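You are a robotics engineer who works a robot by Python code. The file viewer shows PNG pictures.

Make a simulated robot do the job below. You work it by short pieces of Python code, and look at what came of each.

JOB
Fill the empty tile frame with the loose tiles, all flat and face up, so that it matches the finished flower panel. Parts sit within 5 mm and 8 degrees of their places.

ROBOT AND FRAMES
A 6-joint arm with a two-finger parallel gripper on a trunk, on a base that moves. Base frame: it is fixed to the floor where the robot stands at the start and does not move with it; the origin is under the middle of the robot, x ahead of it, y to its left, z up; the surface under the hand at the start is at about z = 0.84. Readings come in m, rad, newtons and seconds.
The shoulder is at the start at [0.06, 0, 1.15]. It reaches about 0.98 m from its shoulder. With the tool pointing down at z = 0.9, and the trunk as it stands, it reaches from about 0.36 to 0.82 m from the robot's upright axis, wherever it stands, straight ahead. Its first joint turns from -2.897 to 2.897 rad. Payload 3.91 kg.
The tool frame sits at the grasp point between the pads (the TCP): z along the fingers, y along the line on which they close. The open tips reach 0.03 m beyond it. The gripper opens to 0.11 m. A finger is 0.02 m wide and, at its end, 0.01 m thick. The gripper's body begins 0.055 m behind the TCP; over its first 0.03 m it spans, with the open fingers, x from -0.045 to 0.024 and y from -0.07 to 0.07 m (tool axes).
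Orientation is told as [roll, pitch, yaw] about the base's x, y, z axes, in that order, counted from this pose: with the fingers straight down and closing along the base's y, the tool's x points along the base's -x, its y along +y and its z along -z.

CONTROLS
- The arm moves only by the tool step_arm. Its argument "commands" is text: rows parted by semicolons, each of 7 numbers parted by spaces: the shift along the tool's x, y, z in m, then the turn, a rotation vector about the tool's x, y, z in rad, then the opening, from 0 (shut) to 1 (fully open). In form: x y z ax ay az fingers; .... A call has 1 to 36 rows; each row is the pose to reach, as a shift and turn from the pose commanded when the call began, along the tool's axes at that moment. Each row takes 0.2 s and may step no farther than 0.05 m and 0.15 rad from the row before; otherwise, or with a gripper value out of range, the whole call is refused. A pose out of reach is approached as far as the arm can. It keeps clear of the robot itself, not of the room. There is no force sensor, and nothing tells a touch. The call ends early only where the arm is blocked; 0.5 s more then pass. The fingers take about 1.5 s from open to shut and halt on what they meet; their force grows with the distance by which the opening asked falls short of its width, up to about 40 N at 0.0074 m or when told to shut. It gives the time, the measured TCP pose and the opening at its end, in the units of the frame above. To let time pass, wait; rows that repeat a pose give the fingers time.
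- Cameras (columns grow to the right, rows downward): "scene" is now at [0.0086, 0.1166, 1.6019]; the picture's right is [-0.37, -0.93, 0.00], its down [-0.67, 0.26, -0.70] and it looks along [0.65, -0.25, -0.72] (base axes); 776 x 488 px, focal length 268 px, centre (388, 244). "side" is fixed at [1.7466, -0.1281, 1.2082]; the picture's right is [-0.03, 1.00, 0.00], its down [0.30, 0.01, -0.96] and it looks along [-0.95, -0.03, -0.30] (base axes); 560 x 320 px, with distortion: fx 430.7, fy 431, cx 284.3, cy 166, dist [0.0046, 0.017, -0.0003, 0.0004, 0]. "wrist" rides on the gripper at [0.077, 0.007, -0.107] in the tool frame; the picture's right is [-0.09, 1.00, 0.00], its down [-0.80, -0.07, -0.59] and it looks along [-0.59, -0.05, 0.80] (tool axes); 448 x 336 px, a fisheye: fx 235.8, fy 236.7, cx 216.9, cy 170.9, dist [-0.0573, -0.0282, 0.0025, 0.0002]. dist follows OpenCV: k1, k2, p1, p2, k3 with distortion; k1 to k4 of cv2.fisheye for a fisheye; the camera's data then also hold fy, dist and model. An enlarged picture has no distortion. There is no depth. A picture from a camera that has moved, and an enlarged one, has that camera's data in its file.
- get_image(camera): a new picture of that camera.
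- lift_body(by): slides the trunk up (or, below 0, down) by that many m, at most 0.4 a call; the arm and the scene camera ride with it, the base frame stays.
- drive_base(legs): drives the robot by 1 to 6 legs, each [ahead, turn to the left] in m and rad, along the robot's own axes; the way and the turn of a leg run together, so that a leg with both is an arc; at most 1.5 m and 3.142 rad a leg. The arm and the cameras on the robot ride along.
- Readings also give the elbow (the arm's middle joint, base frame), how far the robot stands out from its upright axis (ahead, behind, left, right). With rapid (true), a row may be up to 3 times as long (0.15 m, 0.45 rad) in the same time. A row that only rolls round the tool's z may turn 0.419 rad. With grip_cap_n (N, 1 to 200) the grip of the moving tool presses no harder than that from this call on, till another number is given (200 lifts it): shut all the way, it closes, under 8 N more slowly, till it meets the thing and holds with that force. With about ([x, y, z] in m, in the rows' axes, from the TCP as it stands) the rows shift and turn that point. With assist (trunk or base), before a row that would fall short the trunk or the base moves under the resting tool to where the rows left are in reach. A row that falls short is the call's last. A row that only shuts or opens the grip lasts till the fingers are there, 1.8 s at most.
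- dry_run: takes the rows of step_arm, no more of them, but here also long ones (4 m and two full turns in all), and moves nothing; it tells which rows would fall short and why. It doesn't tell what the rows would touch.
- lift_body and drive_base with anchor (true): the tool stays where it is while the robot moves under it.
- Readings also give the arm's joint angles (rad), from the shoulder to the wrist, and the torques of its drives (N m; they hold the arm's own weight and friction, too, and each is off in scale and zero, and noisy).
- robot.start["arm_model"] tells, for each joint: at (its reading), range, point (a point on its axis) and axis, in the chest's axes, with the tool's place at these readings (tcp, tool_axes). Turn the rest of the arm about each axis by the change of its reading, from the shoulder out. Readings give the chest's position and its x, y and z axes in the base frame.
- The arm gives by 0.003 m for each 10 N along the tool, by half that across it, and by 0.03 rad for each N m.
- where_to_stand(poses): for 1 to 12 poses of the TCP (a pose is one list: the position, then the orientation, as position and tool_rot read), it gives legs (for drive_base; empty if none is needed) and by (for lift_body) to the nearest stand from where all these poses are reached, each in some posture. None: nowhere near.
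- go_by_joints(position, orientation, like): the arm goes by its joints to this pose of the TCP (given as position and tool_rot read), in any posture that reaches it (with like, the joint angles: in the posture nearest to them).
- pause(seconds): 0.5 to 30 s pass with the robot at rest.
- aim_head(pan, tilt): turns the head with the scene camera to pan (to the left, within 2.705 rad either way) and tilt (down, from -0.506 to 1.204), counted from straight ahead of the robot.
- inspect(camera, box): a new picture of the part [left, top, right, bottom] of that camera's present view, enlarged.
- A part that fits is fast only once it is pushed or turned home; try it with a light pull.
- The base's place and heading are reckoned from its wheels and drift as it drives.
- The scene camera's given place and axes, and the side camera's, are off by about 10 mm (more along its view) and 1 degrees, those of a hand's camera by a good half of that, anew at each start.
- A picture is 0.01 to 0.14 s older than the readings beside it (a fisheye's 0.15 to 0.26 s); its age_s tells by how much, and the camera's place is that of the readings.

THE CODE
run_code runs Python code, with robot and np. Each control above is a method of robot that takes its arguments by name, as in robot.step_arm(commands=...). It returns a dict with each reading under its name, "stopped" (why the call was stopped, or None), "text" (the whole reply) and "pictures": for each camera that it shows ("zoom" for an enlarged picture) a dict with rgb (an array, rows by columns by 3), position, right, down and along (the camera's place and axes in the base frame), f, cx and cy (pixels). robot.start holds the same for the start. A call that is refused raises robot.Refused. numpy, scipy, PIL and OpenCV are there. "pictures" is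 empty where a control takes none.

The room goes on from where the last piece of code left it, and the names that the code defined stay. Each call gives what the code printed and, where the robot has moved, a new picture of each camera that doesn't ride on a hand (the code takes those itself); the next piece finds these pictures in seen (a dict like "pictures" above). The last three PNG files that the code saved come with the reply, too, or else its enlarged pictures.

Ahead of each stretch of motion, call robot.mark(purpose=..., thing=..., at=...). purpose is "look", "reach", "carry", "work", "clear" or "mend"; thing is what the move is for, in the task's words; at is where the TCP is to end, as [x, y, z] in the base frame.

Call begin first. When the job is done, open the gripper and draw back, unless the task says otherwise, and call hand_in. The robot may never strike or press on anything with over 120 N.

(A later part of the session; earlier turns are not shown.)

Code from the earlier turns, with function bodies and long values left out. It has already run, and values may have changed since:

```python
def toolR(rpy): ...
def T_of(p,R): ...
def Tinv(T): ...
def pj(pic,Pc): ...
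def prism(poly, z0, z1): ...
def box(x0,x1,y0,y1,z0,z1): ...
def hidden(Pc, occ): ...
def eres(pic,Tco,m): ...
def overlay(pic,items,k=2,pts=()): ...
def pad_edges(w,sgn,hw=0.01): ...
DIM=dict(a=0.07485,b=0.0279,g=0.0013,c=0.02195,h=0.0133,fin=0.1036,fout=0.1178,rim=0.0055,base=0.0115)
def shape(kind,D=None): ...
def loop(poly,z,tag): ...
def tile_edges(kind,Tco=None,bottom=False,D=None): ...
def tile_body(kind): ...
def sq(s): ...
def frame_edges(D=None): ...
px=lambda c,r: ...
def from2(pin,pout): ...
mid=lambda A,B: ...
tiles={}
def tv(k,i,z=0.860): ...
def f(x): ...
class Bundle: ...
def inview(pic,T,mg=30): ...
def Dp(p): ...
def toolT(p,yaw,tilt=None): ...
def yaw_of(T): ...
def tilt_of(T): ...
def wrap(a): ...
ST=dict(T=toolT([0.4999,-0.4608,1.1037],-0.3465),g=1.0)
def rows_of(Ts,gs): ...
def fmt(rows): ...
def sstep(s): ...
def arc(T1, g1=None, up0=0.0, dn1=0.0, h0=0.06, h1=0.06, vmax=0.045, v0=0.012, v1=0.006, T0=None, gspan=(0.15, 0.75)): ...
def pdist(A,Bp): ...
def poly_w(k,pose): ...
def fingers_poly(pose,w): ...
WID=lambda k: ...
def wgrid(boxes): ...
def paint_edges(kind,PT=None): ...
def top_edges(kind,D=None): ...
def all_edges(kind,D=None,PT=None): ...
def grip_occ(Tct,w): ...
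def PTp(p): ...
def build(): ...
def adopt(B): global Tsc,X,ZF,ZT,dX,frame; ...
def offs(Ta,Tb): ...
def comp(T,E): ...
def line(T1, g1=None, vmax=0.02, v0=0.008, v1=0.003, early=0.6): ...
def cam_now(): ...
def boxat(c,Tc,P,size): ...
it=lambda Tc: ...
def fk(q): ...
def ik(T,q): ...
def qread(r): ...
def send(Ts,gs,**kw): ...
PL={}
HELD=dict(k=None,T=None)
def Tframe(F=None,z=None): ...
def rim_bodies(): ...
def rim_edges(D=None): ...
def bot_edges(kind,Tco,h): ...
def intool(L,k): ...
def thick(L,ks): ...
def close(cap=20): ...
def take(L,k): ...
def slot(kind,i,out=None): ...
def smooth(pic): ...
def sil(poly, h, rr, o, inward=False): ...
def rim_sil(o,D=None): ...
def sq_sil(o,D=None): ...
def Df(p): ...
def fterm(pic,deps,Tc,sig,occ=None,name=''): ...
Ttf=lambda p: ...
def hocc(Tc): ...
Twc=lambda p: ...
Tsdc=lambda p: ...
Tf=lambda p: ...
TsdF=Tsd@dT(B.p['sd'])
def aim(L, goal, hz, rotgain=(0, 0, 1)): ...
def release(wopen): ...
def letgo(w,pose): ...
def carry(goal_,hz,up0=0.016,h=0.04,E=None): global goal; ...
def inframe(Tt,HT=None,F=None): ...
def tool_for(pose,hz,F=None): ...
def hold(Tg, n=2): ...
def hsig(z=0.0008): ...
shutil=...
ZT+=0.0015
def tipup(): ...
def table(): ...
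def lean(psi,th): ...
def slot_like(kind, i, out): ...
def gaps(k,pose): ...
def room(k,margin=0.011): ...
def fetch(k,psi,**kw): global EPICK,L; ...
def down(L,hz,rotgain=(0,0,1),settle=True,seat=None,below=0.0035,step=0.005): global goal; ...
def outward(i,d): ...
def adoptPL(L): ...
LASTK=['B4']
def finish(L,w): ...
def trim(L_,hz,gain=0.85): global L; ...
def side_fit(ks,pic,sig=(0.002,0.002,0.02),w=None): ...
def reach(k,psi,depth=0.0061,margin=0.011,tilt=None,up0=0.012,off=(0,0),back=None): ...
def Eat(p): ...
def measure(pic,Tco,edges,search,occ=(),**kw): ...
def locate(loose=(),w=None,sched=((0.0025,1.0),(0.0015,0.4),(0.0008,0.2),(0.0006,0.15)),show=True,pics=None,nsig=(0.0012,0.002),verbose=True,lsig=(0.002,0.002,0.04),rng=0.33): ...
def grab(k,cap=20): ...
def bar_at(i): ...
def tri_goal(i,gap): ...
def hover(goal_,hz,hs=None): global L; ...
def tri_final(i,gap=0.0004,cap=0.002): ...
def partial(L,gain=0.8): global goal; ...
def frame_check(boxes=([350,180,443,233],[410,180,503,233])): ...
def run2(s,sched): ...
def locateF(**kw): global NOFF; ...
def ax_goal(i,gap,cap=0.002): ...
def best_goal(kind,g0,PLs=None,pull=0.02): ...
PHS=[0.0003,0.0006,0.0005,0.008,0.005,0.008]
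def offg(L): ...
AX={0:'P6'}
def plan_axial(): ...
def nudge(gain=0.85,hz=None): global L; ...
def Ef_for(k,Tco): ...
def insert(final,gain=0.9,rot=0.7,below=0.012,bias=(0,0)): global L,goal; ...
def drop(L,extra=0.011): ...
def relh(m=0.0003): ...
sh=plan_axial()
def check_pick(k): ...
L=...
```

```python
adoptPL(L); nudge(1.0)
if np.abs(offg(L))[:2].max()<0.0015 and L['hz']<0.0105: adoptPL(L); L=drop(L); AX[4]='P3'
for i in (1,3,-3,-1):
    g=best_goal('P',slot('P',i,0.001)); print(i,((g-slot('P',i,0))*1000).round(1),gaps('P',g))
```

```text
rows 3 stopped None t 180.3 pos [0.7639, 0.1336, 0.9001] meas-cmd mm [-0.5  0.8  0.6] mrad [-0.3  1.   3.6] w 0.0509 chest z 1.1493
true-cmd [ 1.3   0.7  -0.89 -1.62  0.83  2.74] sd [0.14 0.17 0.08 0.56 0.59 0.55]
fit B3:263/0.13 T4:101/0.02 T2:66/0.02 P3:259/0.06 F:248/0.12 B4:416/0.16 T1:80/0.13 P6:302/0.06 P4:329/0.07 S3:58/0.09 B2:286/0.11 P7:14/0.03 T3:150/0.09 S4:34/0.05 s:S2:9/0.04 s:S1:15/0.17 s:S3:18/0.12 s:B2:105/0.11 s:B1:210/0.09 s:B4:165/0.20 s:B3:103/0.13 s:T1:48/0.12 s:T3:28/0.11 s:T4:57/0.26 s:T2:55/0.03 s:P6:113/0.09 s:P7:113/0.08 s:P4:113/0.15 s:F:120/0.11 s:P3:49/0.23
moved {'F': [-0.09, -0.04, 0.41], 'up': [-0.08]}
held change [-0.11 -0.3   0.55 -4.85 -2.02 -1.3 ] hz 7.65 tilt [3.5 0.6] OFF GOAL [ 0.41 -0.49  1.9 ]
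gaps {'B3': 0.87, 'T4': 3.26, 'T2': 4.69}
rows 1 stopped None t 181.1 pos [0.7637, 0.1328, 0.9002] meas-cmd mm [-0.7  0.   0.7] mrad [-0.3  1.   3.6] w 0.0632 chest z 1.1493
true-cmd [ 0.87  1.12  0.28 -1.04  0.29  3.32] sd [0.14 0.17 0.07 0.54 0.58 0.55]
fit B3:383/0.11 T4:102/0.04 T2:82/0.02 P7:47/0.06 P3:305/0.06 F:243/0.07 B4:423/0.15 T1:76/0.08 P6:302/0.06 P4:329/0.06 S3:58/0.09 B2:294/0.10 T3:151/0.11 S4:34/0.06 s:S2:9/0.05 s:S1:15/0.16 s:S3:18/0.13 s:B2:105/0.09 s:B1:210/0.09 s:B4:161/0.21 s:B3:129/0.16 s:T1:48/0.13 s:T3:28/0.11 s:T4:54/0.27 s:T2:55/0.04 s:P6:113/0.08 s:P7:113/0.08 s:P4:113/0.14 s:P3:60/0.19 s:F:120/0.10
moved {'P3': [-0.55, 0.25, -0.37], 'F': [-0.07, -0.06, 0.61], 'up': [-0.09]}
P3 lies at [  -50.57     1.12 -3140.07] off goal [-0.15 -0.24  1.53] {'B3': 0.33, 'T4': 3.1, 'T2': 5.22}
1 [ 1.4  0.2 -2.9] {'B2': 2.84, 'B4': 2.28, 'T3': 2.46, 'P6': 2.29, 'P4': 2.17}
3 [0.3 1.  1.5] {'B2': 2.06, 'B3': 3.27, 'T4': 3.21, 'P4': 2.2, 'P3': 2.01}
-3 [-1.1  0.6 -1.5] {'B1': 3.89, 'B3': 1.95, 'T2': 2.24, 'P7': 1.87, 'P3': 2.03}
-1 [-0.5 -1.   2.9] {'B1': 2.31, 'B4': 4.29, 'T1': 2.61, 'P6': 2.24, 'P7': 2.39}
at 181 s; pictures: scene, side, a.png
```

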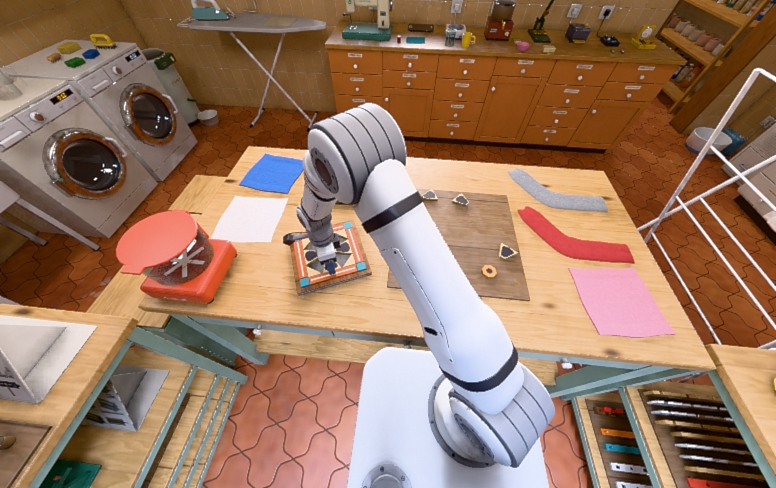

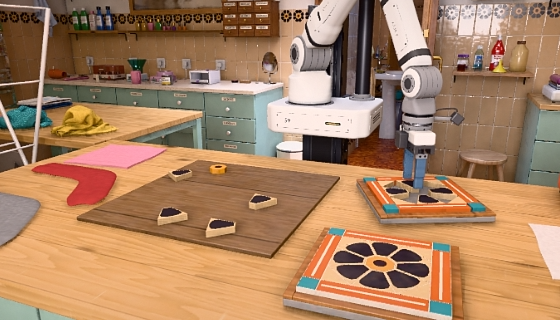

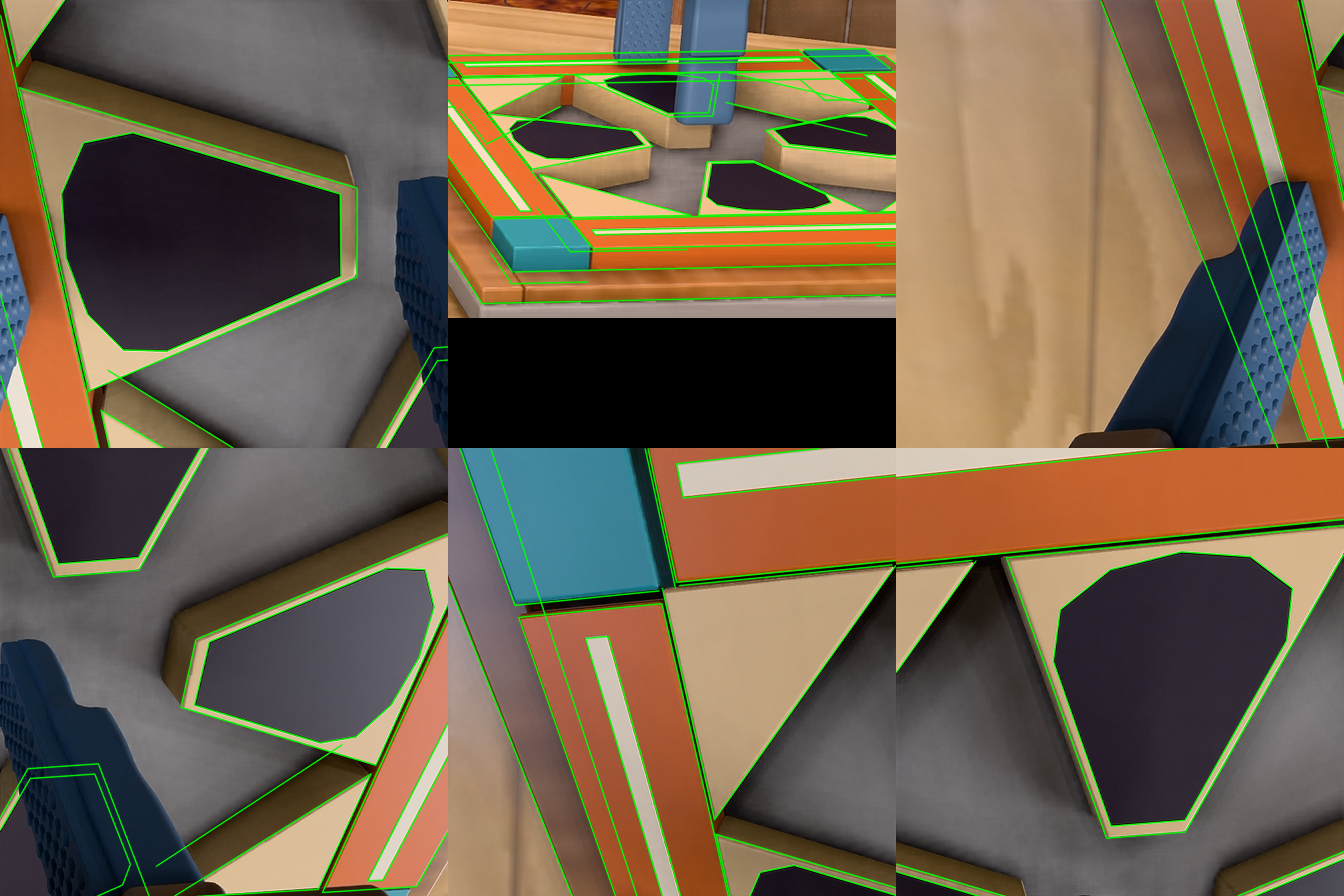

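```python
def dg(i):
    g=best_goal('P',slot('P',i,0.001)); g[2]=wrap(g[2]); return g
EPLACE=np.array([0.0002,0.0002,-0.0005,0.001,0.0005,-0.002])
if fetch('P2',tiles['P2'][2]-np.pi/2,depth=0.0047):
    hover(dg(1),0.0163,hs=PHS)
```

```text
room [(61.2, 'P1'), (101.2, 'P1')]
rows 17 stopped None t 185.0 pos [0.9356, -0.3999, 0.8864] meas-cmd mm [-1.2  0.3 -0.7] mrad [-2.3 -0.5 -4. ] w 0.0632 chest z 1.1493
before closing: tile in tool [-0.8 -0.1 28.5] by readings z 25.8 n 274 med 0.05
rows 1 stopped None t 186.1 pos [0.9353, -0.3998, 0.8869] meas-cmd mm [-1.5  0.4 -0.2] mrad [-3.3  1.2 -4. ] w 0.0508 chest z 1.1493
true-cmd [ 1.    0.34  0.31 -2.87 -0.55 -3.32] sd [0.34 0.32 0.11 1.18 1.22 1.78]
fit P2:240/0.05 P1:173/0.04 moved {'P2': [0.17, -0.18, -1.0]}
in tool [-1.41 -0.12 27.01] yaw in tool 1.5695
yaw -1.05 -> -0.71
rows 20 stopped None t 190.2 pos [0.8461, 0.174, 0.9102] meas-cmd mm [-1.3  0.8  0.1] mrad [ 1.9  4.3 -2.6] w 0.051 chest z 1.1493
true-cmd [-0.99  0.81  0.28 -0.77  2.23 -2.39] sd [0.18 0.13 0.06 0.39 0.63 0.58]
fit B2:472/0.11 B4:111/0.16 P6:120/0.04 P4:297/0.04 P2:257/0.09 B1:259/0.08 T2:209/0.03 P7:112/0.05 P3:409/0.05 F:379/0.06 S4:57/0.11 T3:19/0.17 T4:66/0.04 T1:14/0.43 S1:33/0.13 B3:469/0.16 S3:11/0.03 s:S4:18/0.12 s:S3:18/0.11 s:B2:151/0.09 s:B4:199/0.20 s:B3:98/0.19 s:T1:33/0.12 s:T3:48/0.15 s:T4:36/0.21 s:P6:113/0.08 s:P7:55/0.08 s:P4:6/0.18 s:P3:113/0.11 s:F:123/0.13 s:P2:76/0.39
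moved {'T3': [0.04, -0.21, 0.72], 'T2': [0.21, 0.01, 0.24], 'P3': [0.04, -0.0, 2.88], 'F': [0.07, -0.05, 0.95], 'up': [-0.09]}
held change [ 0.05 -0.47 -0.8  -9.01  1.97  0.85] hz 16.38 tilt [-4.4 -8.9] OFF GOAL [-0.86  0.37 -0.5 ]
gaps now {'B2': 2.52, 'B4': 3.02, 'T3': 2.72, 'P6': 2.82, 'P4': 1.23} at goal {'B2': 2.89, 'B4': 2.16, 'T3': 2.36, 'P6': 2.16, 'P4': 2.15} tipup 11.1
at 190 s; pictures: scene, side, b.png, a.png
```

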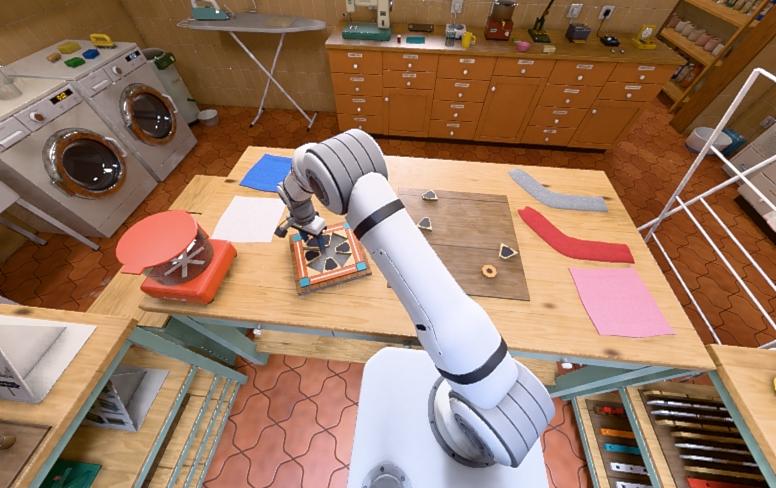

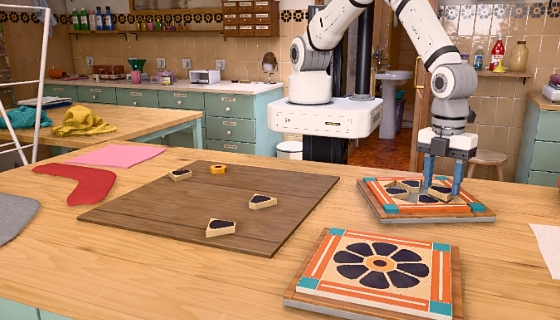

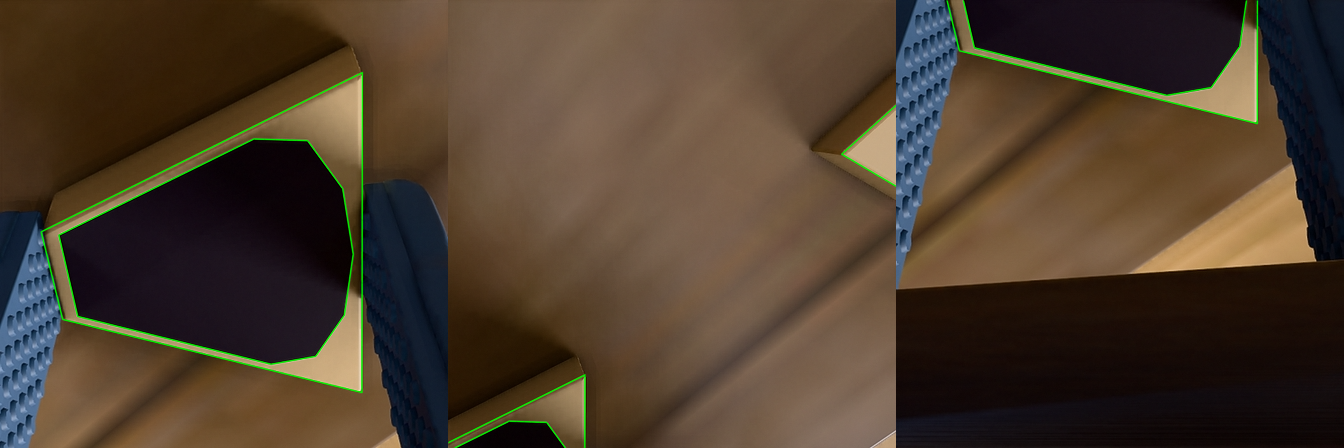

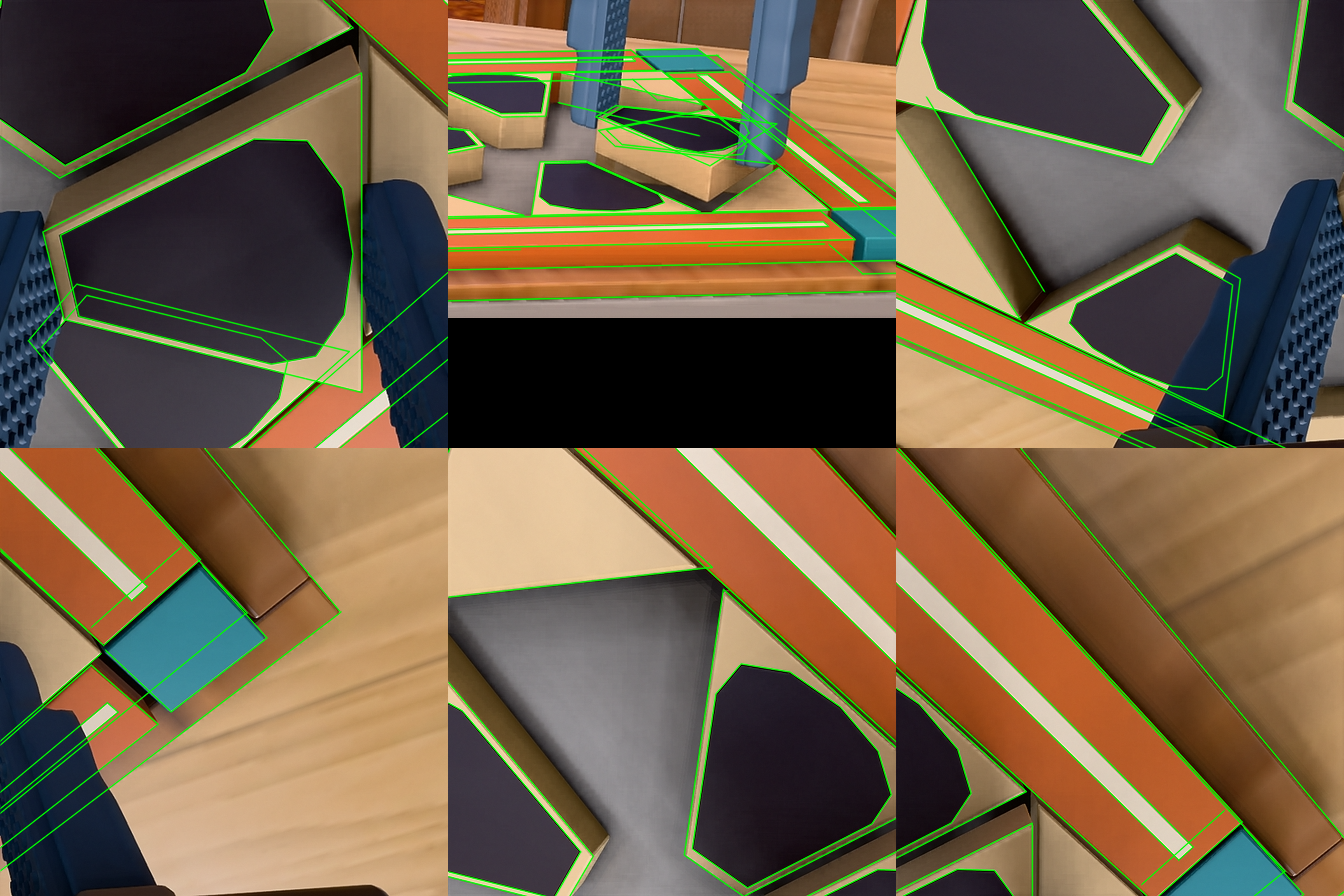

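```python
HT0=L['held']['T'].copy(); HELD['T']=HT0
Lw=locateF(reuse=L,side=False,heldsig=[0.0001,0.0002,0.0002,0.002,0.002,0.003],show=False); print(gaps('P2',Lw['pose']))
def side_shift(Lw,pic):
    k=HELD['k']; B=Bundle(); B.add('d',np.zeros(3),0.001); Tf=lambda p:Tinv(TsdF)@T_of(p['d'],np.eye(3))@Lw['T']@Lw['HT']; E=Ef_for(k,Tf(B.p))
    B.term(pic,['d'],Tf,lambda p:E,occ=lambda p:grip_occ(Tinv(TsdF)@Lw['T'],ST['r']['width']),sig=0.3,name=k,step=0.002)
    B.run(((0.0015,0.6),(0.0008,0.2),(0.0005,0.15))); B.report(); print('later shift',(B.p['d']*1000).round(2),(B.sd['d']*1000).round(2)); return B
side_shift(Lw,L['allpics']['s'][0]); print('reading-cmd',offs(T_of(ST['r']['position'],toolR(ST['r']['tool_rot'])),ST['T'])*1000)
```

```text
true-cmd [-1.08  0.93  0.3  -1.23  1.47 -2.72] sd [0.21 0.2  0.08 0.41 0.68 0.94]
fit B2:473/0.11 B4:111/0.15 T3:49/0.59 P6:120/0.05 P4:297/0.03 P2:257/0.05 B1:259/0.08 B3:473/0.15 T2:209/0.03 P7:112/0.05 P3:410/0.05 F:380/0.08 S4:55/0.10 T4:65/0.03 T1:14/0.44 S1:33/0.07 S3:11/0.02
moved {'T3': [-0.03, -0.94, 4.79], 'F': [0.02, -0.02, 0.29], 'up': [-0.15]}
held change [-0.    0.02  0.05 -0.43 -0.31  0.02] hz 17.29 tilt [-2.  -1.2] OFF GOAL [-1.27  0.79 -0.99]
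{'B2': 2.1, 'B4': 3.43, 'T3': 2.74, 'P6': 3.35, 'P4': 0.68}
P2 104 med 0.13 {0: 0.19, 1: 0.8, 3: 0.3, 4: 0.0, 5: -0.03, 6: -0.03, 7: -0.04, 10: 0.02, 11: 0.07, 12: 0.02}
later shift [ 0.73  0.14 -0.99] [0.87 0.33 0.32]
reading-cmd [-1.2645  0.794   0.0548  1.9384  4.3007 -2.5501]
at 190 s; pictures: none, as the robot has not moved
```

```python
L=Lw; HELD['T']=Lw['HT']; L['hz']-=0.0009; goal=dg(1)
def trim(L_,hz,gain=0.85):
    global L
    g=L_['pose']+gain*np.r_[(goal-L_['pose'])[:2],wrap(goal[2]-L_['pose'][2])]
    T=aim(L_,g,hz,(0,0,0.8)); T0=ST['T']; Ts=[T_of(np.r_[T[:2,3],T0[2,3]+(T[2,3]-T0[2,3])*u],T[:3,:3]) for u in (0.7,0.95,1.0)]
    send(Ts,[ST['g']]*3); L=locateF(heldsig=[0.0001,0.0002,0.0002,0.002,0.002,0.003]); print('gaps now',gaps(HELD['k'],L['pose']))
trim(L,0.0152)
```

```text
rows 3 stopped None t 190.9 pos [0.8479, 0.1732, 0.9087] meas-cmd mm [-0.5  0.5 -0.3] mrad [ 3.5  3.  -2.9] w 0.051 chest z 1.1493
true-cmd [-0.16  0.24  0.26 -0.15  1.25 -2.72] sd [0.18 0.13 0.06 0.37 0.61 0.58]
fit B2:466/0.11 B4:119/0.18 T3:53/1.28 P6:120/0.04 P4:297/0.04 P2:254/0.05 B1:263/0.09 T2:207/0.03 P7:120/0.06 P3:401/0.04 F:374/0.06 S4:59/0.10 T4:65/0.06 T1:14/0.35 S1:33/0.05 B3:463/0.15 S3:9/0.03 s:S4:18/0.11 s:S3:18/0.11 s:B2:150/0.10 s:B4:200/0.20 s:B3:95/0.19 s:T1:33/0.09 s:T3:47/0.28 s:T4:33/0.22 s:P6:113/0.09 s:P7:55/0.07 s:P4:8/0.14 s:P3:113/0.12 s:F:124/0.13 s:P2:74/0.17
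moved {'T3': [0.01, -0.26, 2.31], 'F': [0.03, -0.04, 0.91], 'up': [-0.08]}
held change [ 0.01 -0.15 -0.26 -0.54  0.5   0.25] hz 15.74 tilt [-1.6 -1.2] OFF GOAL [ 0.81 -0.72 -0.55]
gaps now {'B2': 3.56, 'B4': 1.4, 'T3': 2.32, 'P6': 1.21, 'P4': 3.12}
at 191 s; pictures: scene, side, a.png
```

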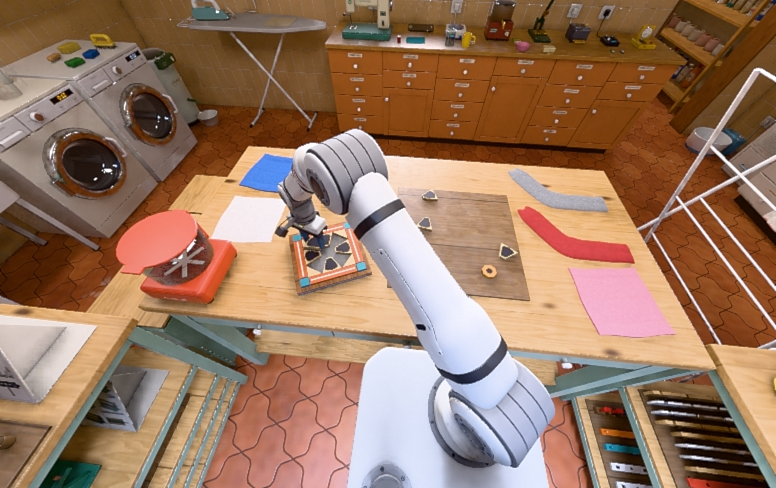

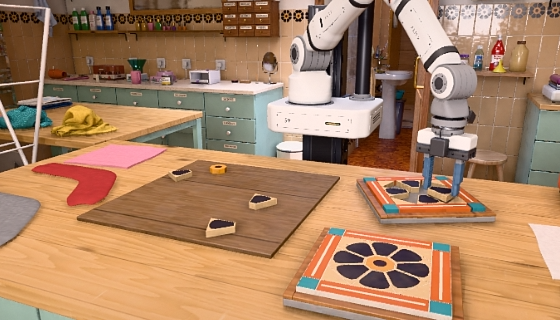

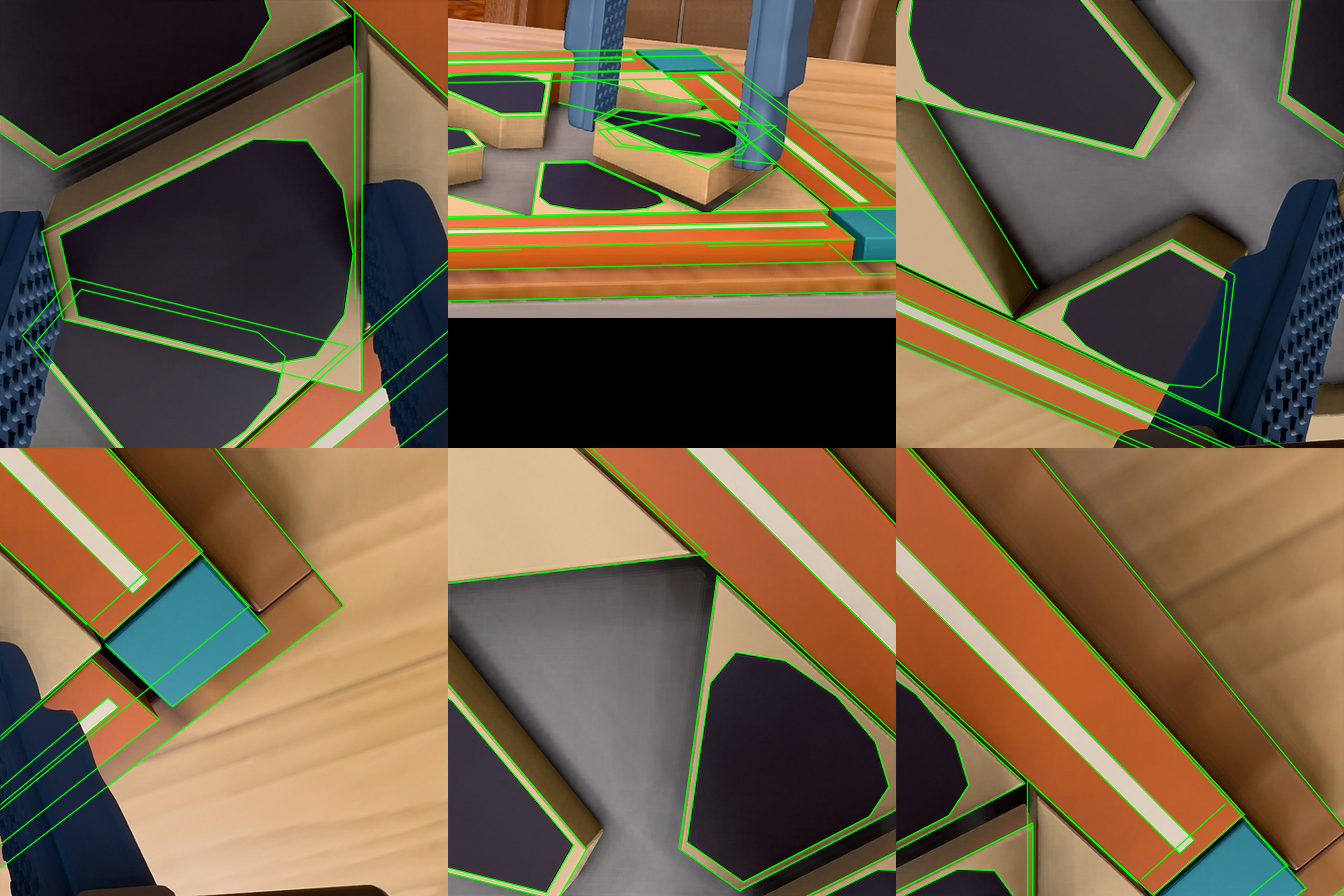

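```python
def adoptPL(L):
    B=L['B']
    for k in L['PL']:
        if k not in PL: continue
        rs=[np.median(np.abs(B.tres(t,B.p))) for t in B.terms if t['name']==k and t['m'] is not None]
        if rs and max(rs)<0.25: PL[k]=B.p[k].copy()
def diag_final(i,g,out=0.0009): return g+np.r_[outward(i,out),0]
def insert(final,gain=0.6,rot=0.6,below=0.0115,bias=(0,0)):
    global L,goal
    d=partial(L,gain); down(L,relh(0.0003),(0,0,rot),seat=(final[:2]+d[:2]+bias-goal[:2]),below=below,step=0.0035); goal=final
    L=locateF(heldsig=[0.0002,0.0003,0.0003,0.004,0.004,0.004]); print('gaps',gaps(HELD['k'],L['pose']))
    return L['hz']<0.0105 and np.abs(L['tilt']).max()<0.04
if insert(diag_final(1,goal),gain=0.55) and np.abs(offg(L))[:2].max()<0.0018: L=drop(L)
```

```text
rows 6 stopped None t 192.2 pos [0.8478, 0.1732, 0.8999] meas-cmd mm [-0.8 -0.5  0.6] mrad [ 3.5  3.  -3.2] w 0.051 chest z 1.1493
true-cmd [ 0.56  0.2  -0.71  0.08  1.34 -3.23] sd [0.18 0.13 0.07 0.36 0.63 0.58]
fit B2:457/0.13 B4:75/0.14 T3:41/0.94 P6:91/0.04 P4:286/0.04 P2:257/0.04 B1:232/0.08 T2:183/0.04 P7:136/0.07 P3:381/0.05 S4:51/0.09 F:297/0.08 T4:63/0.04 S1:29/0.09 B3:455/0.15 S3:7/0.01 s:S4:18/0.07 s:S3:18/0.12 s:B2:147/0.08 s:B4:201/0.20 s:B3:90/0.19 s:T1:33/0.12 s:T3:24/0.21 s:T4:32/0.21 s:P6:113/0.06 s:P7:55/0.07 s:P4:41/0.09 s:P3:113/0.11 s:F:119/0.14 s:P2:77/0.16
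moved {'T3': [0.01, -0.69, 4.26], 'F': [-0.03, -0.06, 0.9], 'up': [-0.11]}
held change [-0.01 -0.1  -0.13 -1.3   0.97  1.42] hz 5.32 tilt [-1.9 -1.7] OFF GOAL [ 1.1  -0.38  0.46]
gaps {'B2': 2.58, 'B4': 0.48, 'T3': 0.95, 'P6': 1.81, 'P4': 3.58}
rows 1 stopped None t 193.0 pos [0.848, 0.1732, 0.8998] meas-cmd mm [-0.6 -0.5  0.5] mrad [ 3.5  3.  -3.2] w 0.063 chest z 1.1493
true-cmd [ 0.74  0.46 -0.9  -0.12  0.91 -3.09] sd [0.18 0.13 0.06 0.34 0.59 0.58]
fit B2:455/0.13 B4:107/0.17 T3:55/0.41 P6:244/0.05 P4:285/0.03 P2:296/0.05 B1:225/0.08 T2:180/0.03 P7:123/0.06 P3:381/0.05 S4:50/0.10 F:289/0.08 T4:63/0.03 S1:29/0.08 B3:455/0.16 S3:7/0.01 s:S4:18/0.07 s:S3:18/0.13 s:B2:150/0.09 s:B4:201/0.20 s:B3:90/0.18 s:T1:33/0.11 s:T3:32/0.37 s:T4:36/0.22 s:P6:113/0.07 s:P7:55/0.07 s:P4:92/0.09 s:P3:101/0.09 s:P2:90/0.03 s:F:121/0.14
moved {'T3': [-0.03, -0.81, 2.86], 'P2': [-0.18, 0.27, -0.46], 'F': [-0.08, -0.08, 0.7], 'up': [-0.11]}
P2 lies at [ 37.13  34.98 782.08] off goal [ 0.92 -0.1  -0.01] {'B2': 2.31, 'B4': 0.65, 'T3': 0.89, 'P6': 2.12, 'P4': 3.33}
at 193 s; pictures: scene, side, a.png
```

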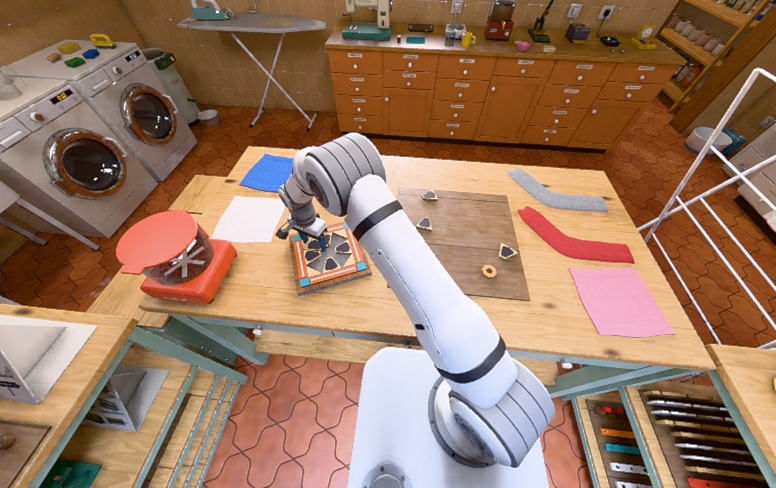

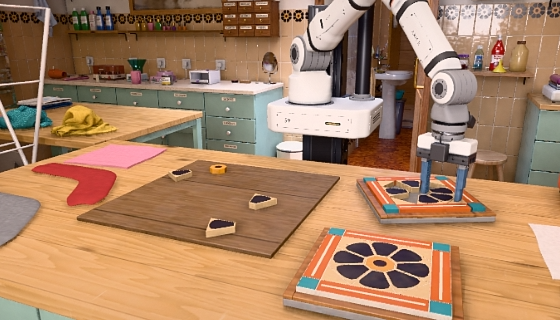

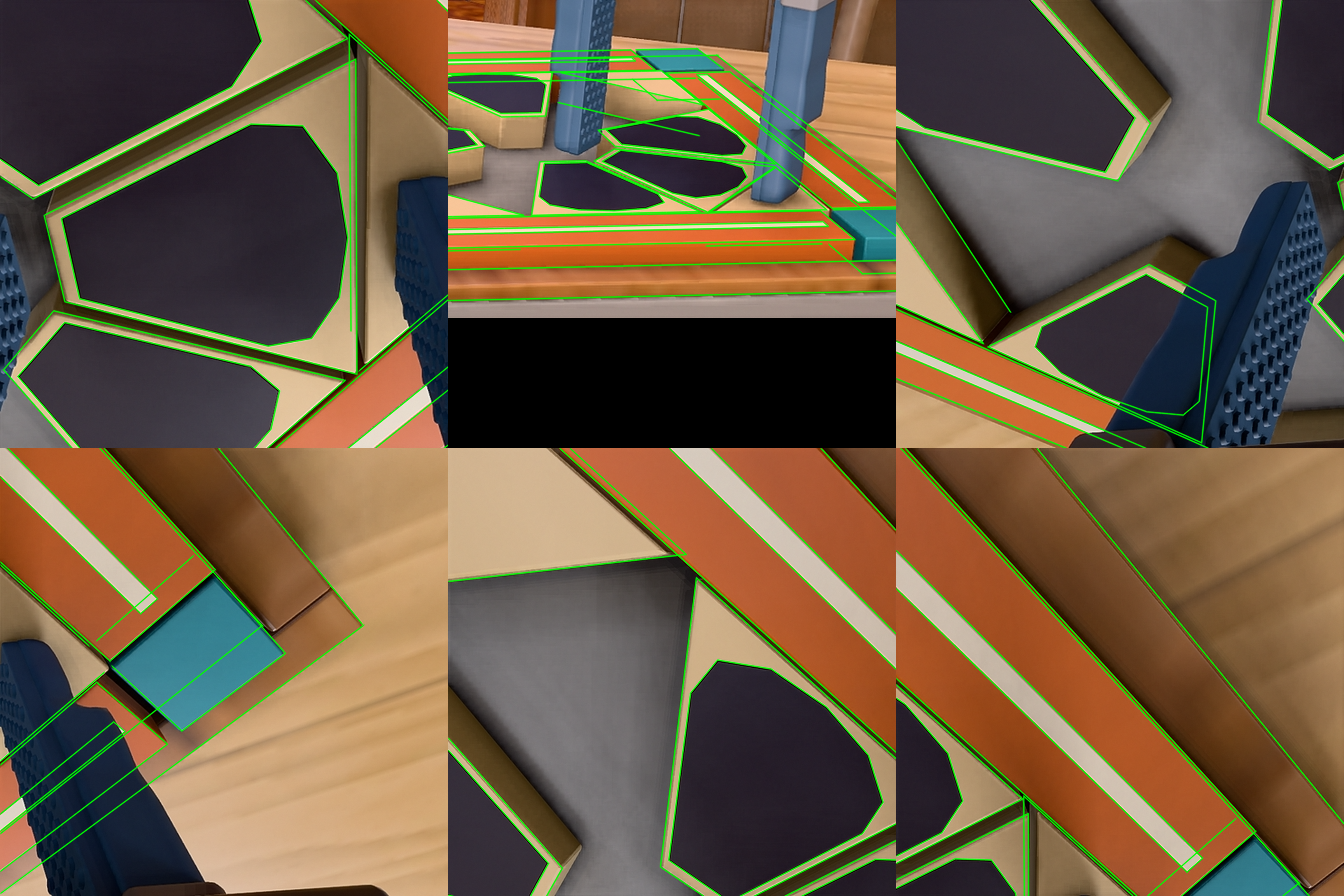

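```python
print(dg(-3), dg(-1), dg(3))
```

```text
[-0.0353 -0.0337 -2.3577] [ 0.0337 -0.0353 -0.7833] [-0.0341  0.0352  2.3606]
at 193 s; pictures: none, as the robot has not moved
```

```python
if fetch('P1', tiles['P1'][2]+np.pi/2, depth=0.005): hover(dg(-3), 0.0163, hs=PHS)
```

```text
room [(92.3, 'P5'), (126.3, 'P5')]
rows 16 stopped None t 196.6 pos [0.9941, -0.2839, 0.8861] meas-cmd mm [-0.  -1.3 -0.8] mrad [-3.   0.8  0.6] w 0.063 chest z 1.1494
before closing: tile in tool [ 0.3  0.4 28.1] by readings z 25.4 n 278 med 0.06
rows 1 stopped None t 197.8 pos [0.9936, -0.2838, 0.8866] meas-cmd mm [-0.5 -1.2 -0.3] mrad [-3.   0.8  0.6] w 0.051 chest z 1.1494
true-cmd [ 0.78 -1.57 -1.   -1.23 -1.53  0.16] sd [1.11 1.11 0.16 1.86 1.83 2.  ]
fit P1:209/0.06 moved {'P1': [-0.48, -0.84, 1.52]}
in tool [-0.15 -0.1  25.46] yaw in tool -1.5711
yaw 0.04 -> -0.71
rows 17 stopped None t 201.3 pos [0.7811, 0.0994, 0.908] meas-cmd mm [-1.9  0.4 -0.6] mrad [-0.6  1.1  0.1] w 0.051 chest z 1.1494
true-cmd [ 0.15  0.51 -0.58 -1.14  1.09 -0.14] sd [0.17 0.13 0.05 0.34 0.58 0.54]
fit B1:112/0.11 B3:397/0.13 T2:37/0.05 P7:110/0.05 P3:294/0.04 P1:264/0.05 S1:51/0.22 F:396/0.07 B4:242/0.08 T3:128/0.07 P6:118/0.02 P4:404/0.08 P2:327/0.05 B2:471/0.10 T4:85/0.24 T1:8/0.24 S4:37/0.03 S3:34/0.19 s:S2:9/0.04 s:S1:18/0.18 s:S3:10/0.16 s:B2:19/0.27 s:B1:214/0.11 s:B4:130/0.20 s:B3:82/0.11 s:T1:48/0.15 s:T4:59/0.20 s:T2:25/0.04 s:P6:113/0.07 s:P7:113/0.13 s:P4:62/0.08 s:P3:50/0.08 s:P2:55/0.02 s:F:130/0.07 s:P1:80/0.08
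moved {'S3': [-0.06, 0.27, 0.56], 'T3': [0.27, 0.36, -1.92], 'T4': [0.03, -0.25, 0.21], 'T2': [-0.31, -0.03, 0.33], 'P2': [0.08, -0.07, -2.4], 'F': [-0.06, -0.0, 0.47], 'up': [-0.13]}
held change [-0.08 -0.03  0.07 -0.03 -3.8  -3.09] hz 16.43 tilt [5.8 0.9] OFF GOAL [ 0.03  0.35 -1.7 ]
gaps now {'B1': 4.39, 'B3': 2.0, 'T2': 2.58, 'P7': 1.88, 'P3': 1.61} at goal {'B1': 4.04, 'B3': 1.96, 'T2': 2.36, 'P7': 1.74, 'P3': 1.98} tipup 8.7
at 201 s; pictures: scene, side, b.png, a.png
```

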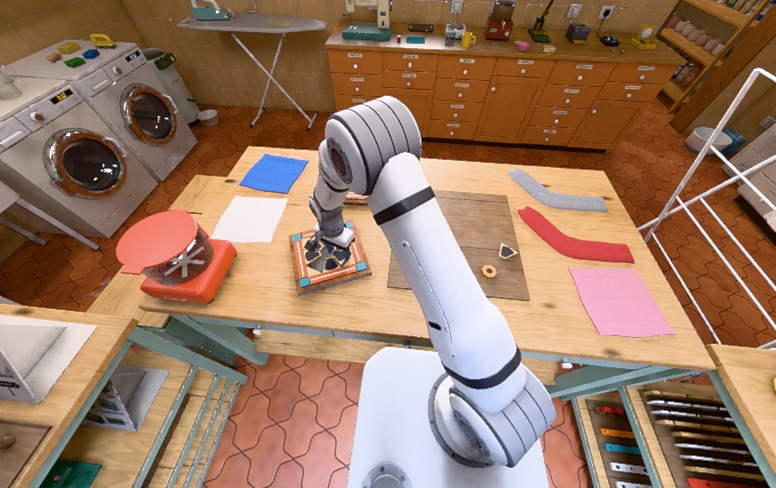

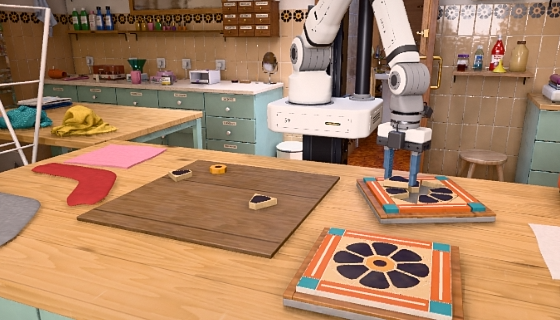

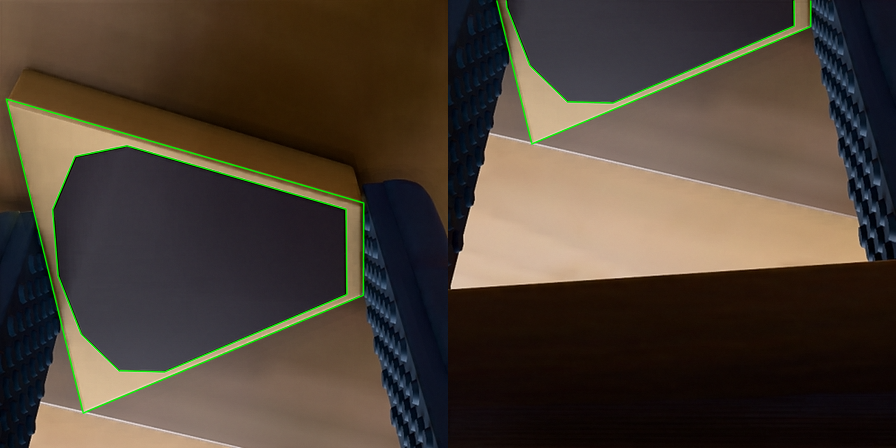

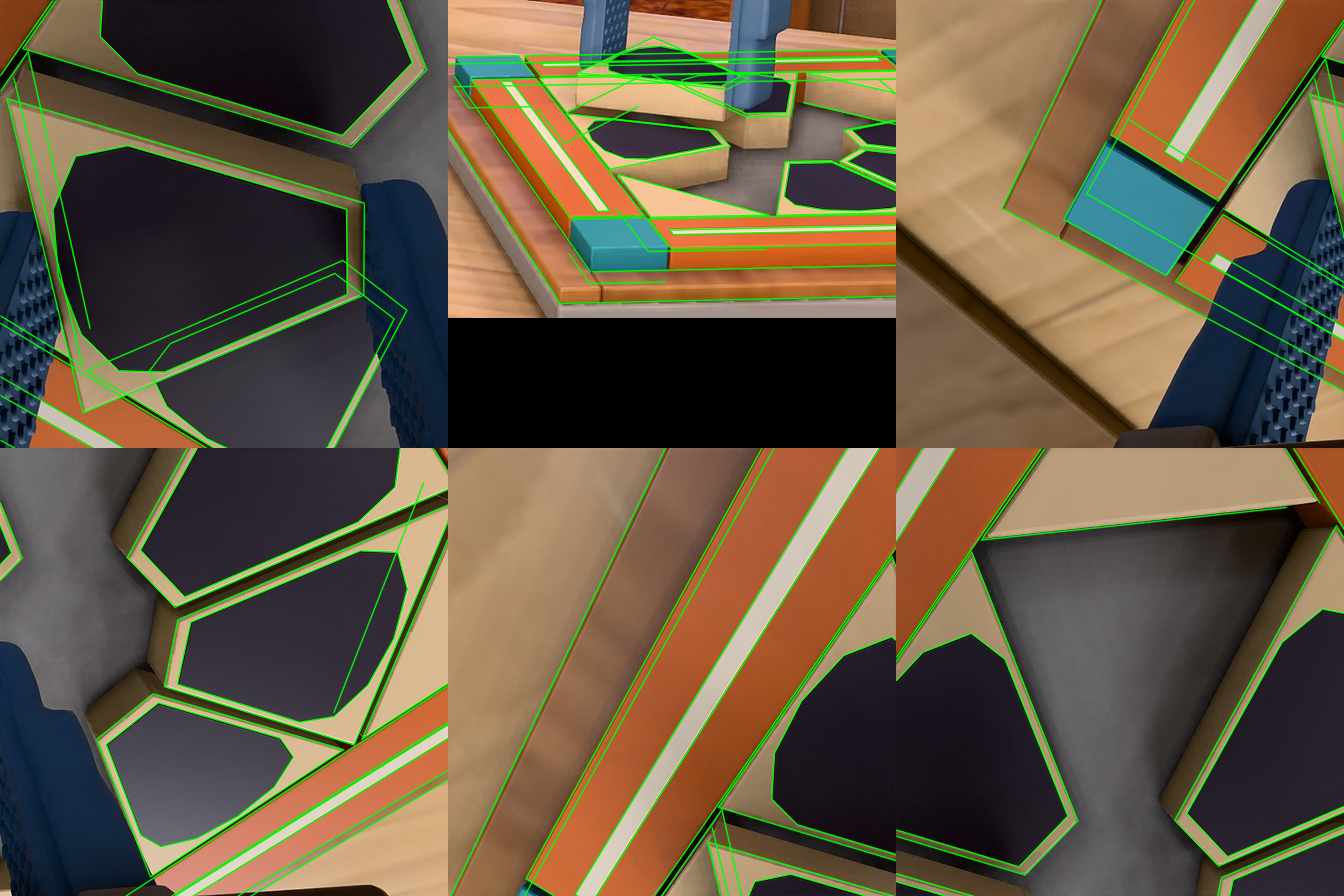

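```python
if insert(diag_final(-3,goal), gain=0.55) and np.abs(offg(L))[:2].max()<0.0018: L=drop(L)
```

```text
rows 6 stopped None t 202.8 pos [0.7819, 0.0991, 0.8999] meas-cmd mm [-0.5  1.   0. ] mrad [-1.9 -0.4  0.1] w 0.051 chest z 1.1493
true-cmd [ 0.02  0.66 -0.53 -0.62 -0.05 -0.81] sd [0.17 0.13 0.05 0.32 0.58 0.54]
fit B1:81/0.13 B3:406/0.12 P7:92/0.05 P3:305/0.05 P1:262/0.04 S1:62/0.11 T2:24/0.03 F:402/0.05 B4:205/0.12 T3:113/0.09 P6:124/0.02 P4:387/0.07 P2:306/0.04 T4:83/0.26 S4:35/0.03 B2:460/0.08 S3:34/0.14 s:S2:9/0.05 s:S1:18/0.18 s:S3:10/0.15 s:B2:19/0.25 s:B1:214/0.10 s:B4:131/0.20 s:B3:99/0.13 s:T1:48/0.10 s:T4:58/0.24 s:T2:20/0.03 s:P6:113/0.07 s:P7:101/0.07 s:P4:62/0.08 s:P3:50/0.09 s:P2:55/0.02 s:F:130/0.08 s:P1:87/0.14
moved {'F': [-0.06, 0.02, 0.48], 'up': [-0.12]}
held change [ 0.04  0.15 -0.28  2.21  0.31  1.5 ] hz 7.46 tilt [4.4 3.6] OFF GOAL [-0.    0.17  0.14]
gaps {'B1': 3.58, 'B3': 1.32, 'T2': 1.58, 'P7': 2.14, 'P3': 2.17}
rows 1 stopped None t 203.6 pos [0.7822, 0.0991, 0.8997] meas-cmd mm [-0.2  1.  -0.2] mrad [-1.9 -0.4  0.1] w 0.0632 chest z 1.1494
true-cmd [ 0.32  0.74 -1.37 -1.07  0.02 -1.09] sd [0.17 0.13 0.05 0.31 0.55 0.53]
fit B1:102/0.12 B3:404/0.10 T2:113/0.03 P7:238/0.05 P3:304/0.04 P1:310/0.04 S1:51/0.09 F:400/0.05 B4:202/0.12 T3:112/0.09 P6:113/0.03 P4:387/0.06 P2:304/0.04 T4:83/0.26 S4:35/0.03 B2:459/0.09 S3:33/0.14 s:S2:9/0.04 s:S1:18/0.15 s:S3:10/0.16 s:B2:19/0.23 s:B1:214/0.11 s:B4:131/0.19 s:B3:112/0.10 s:T1:48/0.10 s:T4:58/0.25 s:T2:41/0.04 s:P6:113/0.07 s:P7:98/0.08 s:P4:62/0.08 s:P3:70/0.04 s:P2:55/0.03 s:P1:102/0.07 s:F:130/0.09
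moved {'P1': [0.24, 0.18, 0.37], 'F': [-0.07, 0.01, 0.43], 'up': [-0.14]}
P1 lies at [  -35.71   -33.97 -2357.19] off goal [0.24 0.35 0.5 ] {'B1': 3.76, 'B3': 1.56, 'T2': 1.89, 'P7': 1.98, 'P3': 2.11}
at 204 s; pictures: scene, side, a.png
```

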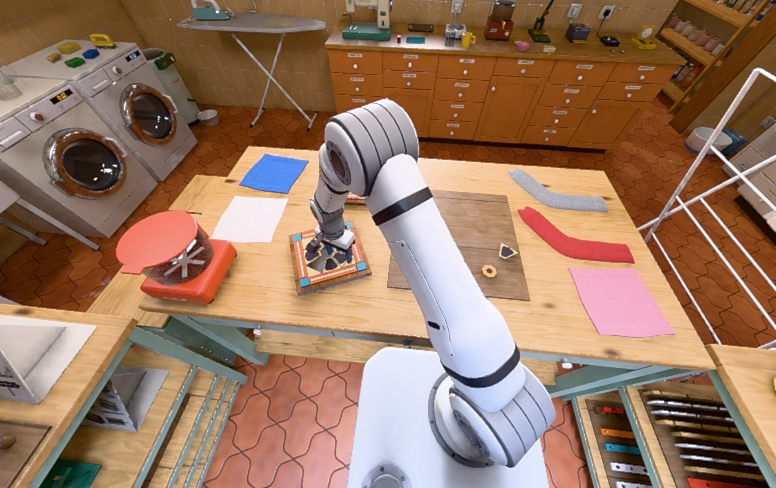

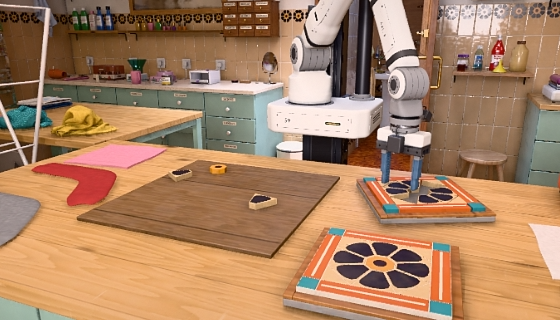

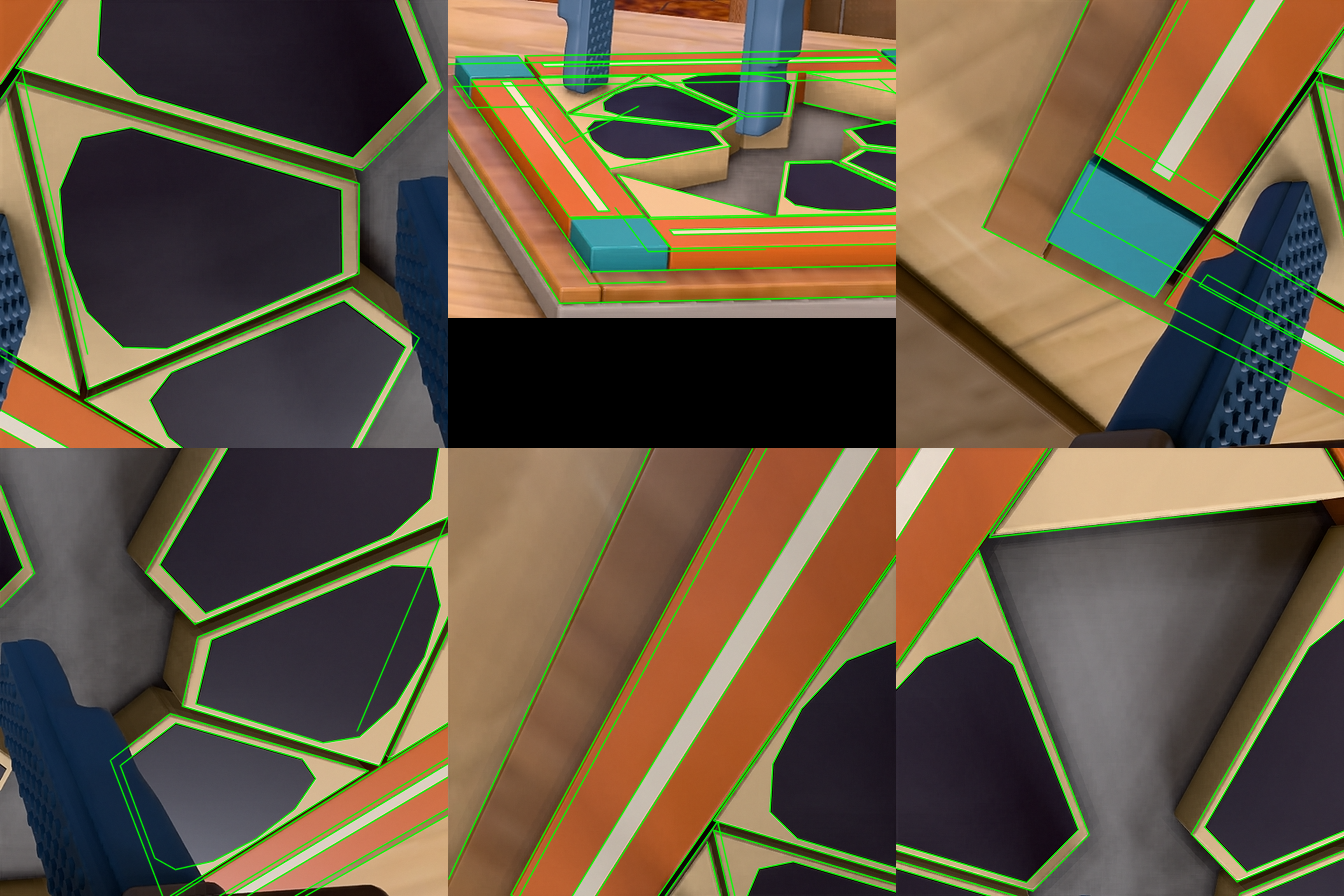

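```python
if fetch('P8', tiles['P8'][2]+np.pi/2, depth=0.005): hover(dg(-1), 0.0163, hs=PHS)
```

```text
room [(39.6, 'C'), (112.4, 'C')]
rows 17 stopped None t 207.5 pos [0.6711, -0.4429, 0.8869] meas-cmd mm [-1.   1.3  0.9] mrad [ 3.4  1.7 -0.2] w 0.0632 chest z 1.1494
before closing: tile in tool [-1.2  0.  27.3] by readings z 26.5 n 275 med 0.05
rows 1 stopped None t 208.6 pos [0.6709, -0.4428, 0.8865] meas-cmd mm [-1.2  1.4  0.5] mrad [ 3.4  1.7 -0.2] w 0.0512 chest z 1.1494
true-cmd [ 0.6  -0.39 -0.15  2.52  2.55 -2.06] sd [0.35 0.31 0.13 1.02 1.56 1.88]
fit P8:242/0.05 C:151/0.04 moved {'P8': [-0.22, 0.94, -1.38]}
in tool [-0.81 -0.04 25.45] yaw in tool -1.5705
yaw 0.59 -> 0.86
rows 20 stopped None t 213.0 pos [0.8528, 0.1016, 0.9082] meas-cmd mm [ 1.4 -0.2 -0.4] mrad [-1.8  3.2  3.5] w 0.0513 chest z 1.1493
true-cmd [ 0.74 -2.3  -1.23  1.5   4.34  2.24] sd [0.14 0.16 0.06 0.36 0.6  0.53]
fit B1:392/0.12 B4:106/0.11 T1:29/0.24 P6:97/0.05 P7:301/0.04 P2:27/0.12 P1:331/0.05 P8:260/0.05 S2:41/0.09 F:411/0.16 B2:238/0.06 T4:190/0.07 P4:118/0.05 P3:401/0.08 B3:475/0.14 T2:90/0.06 S3:37/0.08 S1:36/0.34 s:S2:9/0.13 s:S1:18/0.18 s:S3:18/0.15 s:B2:71/0.13 s:B1:214/0.11 s:B4:135/0.19 s:B3:110/0.16 s:T1:47/0.20 s:T3:14/0.09 s:T4:60/0.16 s:T2:47/0.10 s:P6:113/0.12 s:P7:44/0.07 s:P4:96/0.09 s:P2:90/0.02 s:P1:42/0.05 s:F:124/0.05 s:P8:61/0.11
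moved {'T1': [0.17, 0.53, -1.81], 'T4': [0.0, -0.21, 0.04], 'T2': [0.2, 0.12, -0.64], 'P1': [0.06, 0.04, 1.81], 'F': [-0.08, -0.0, 0.6], 'up': [-0.1]}
held change [ 0.03  0.07 -0.09  0.   -1.06 -0.14] hz 15.58 tilt [-2.2 -2.1] OFF GOAL [ 0.37 -2.51  3.51]
gaps now {'B1': -0.16, 'B4': 3.89, 'T1': 0.36, 'P6': 4.47, 'P7': 1.59} at goal {'B1': 2.36, 'B4': 4.24, 'T1': 2.49, 'P6': 2.32, 'P7': 2.28} tipup 8.8
at 213 s; pictures: scene, side, b.png, a.png
```

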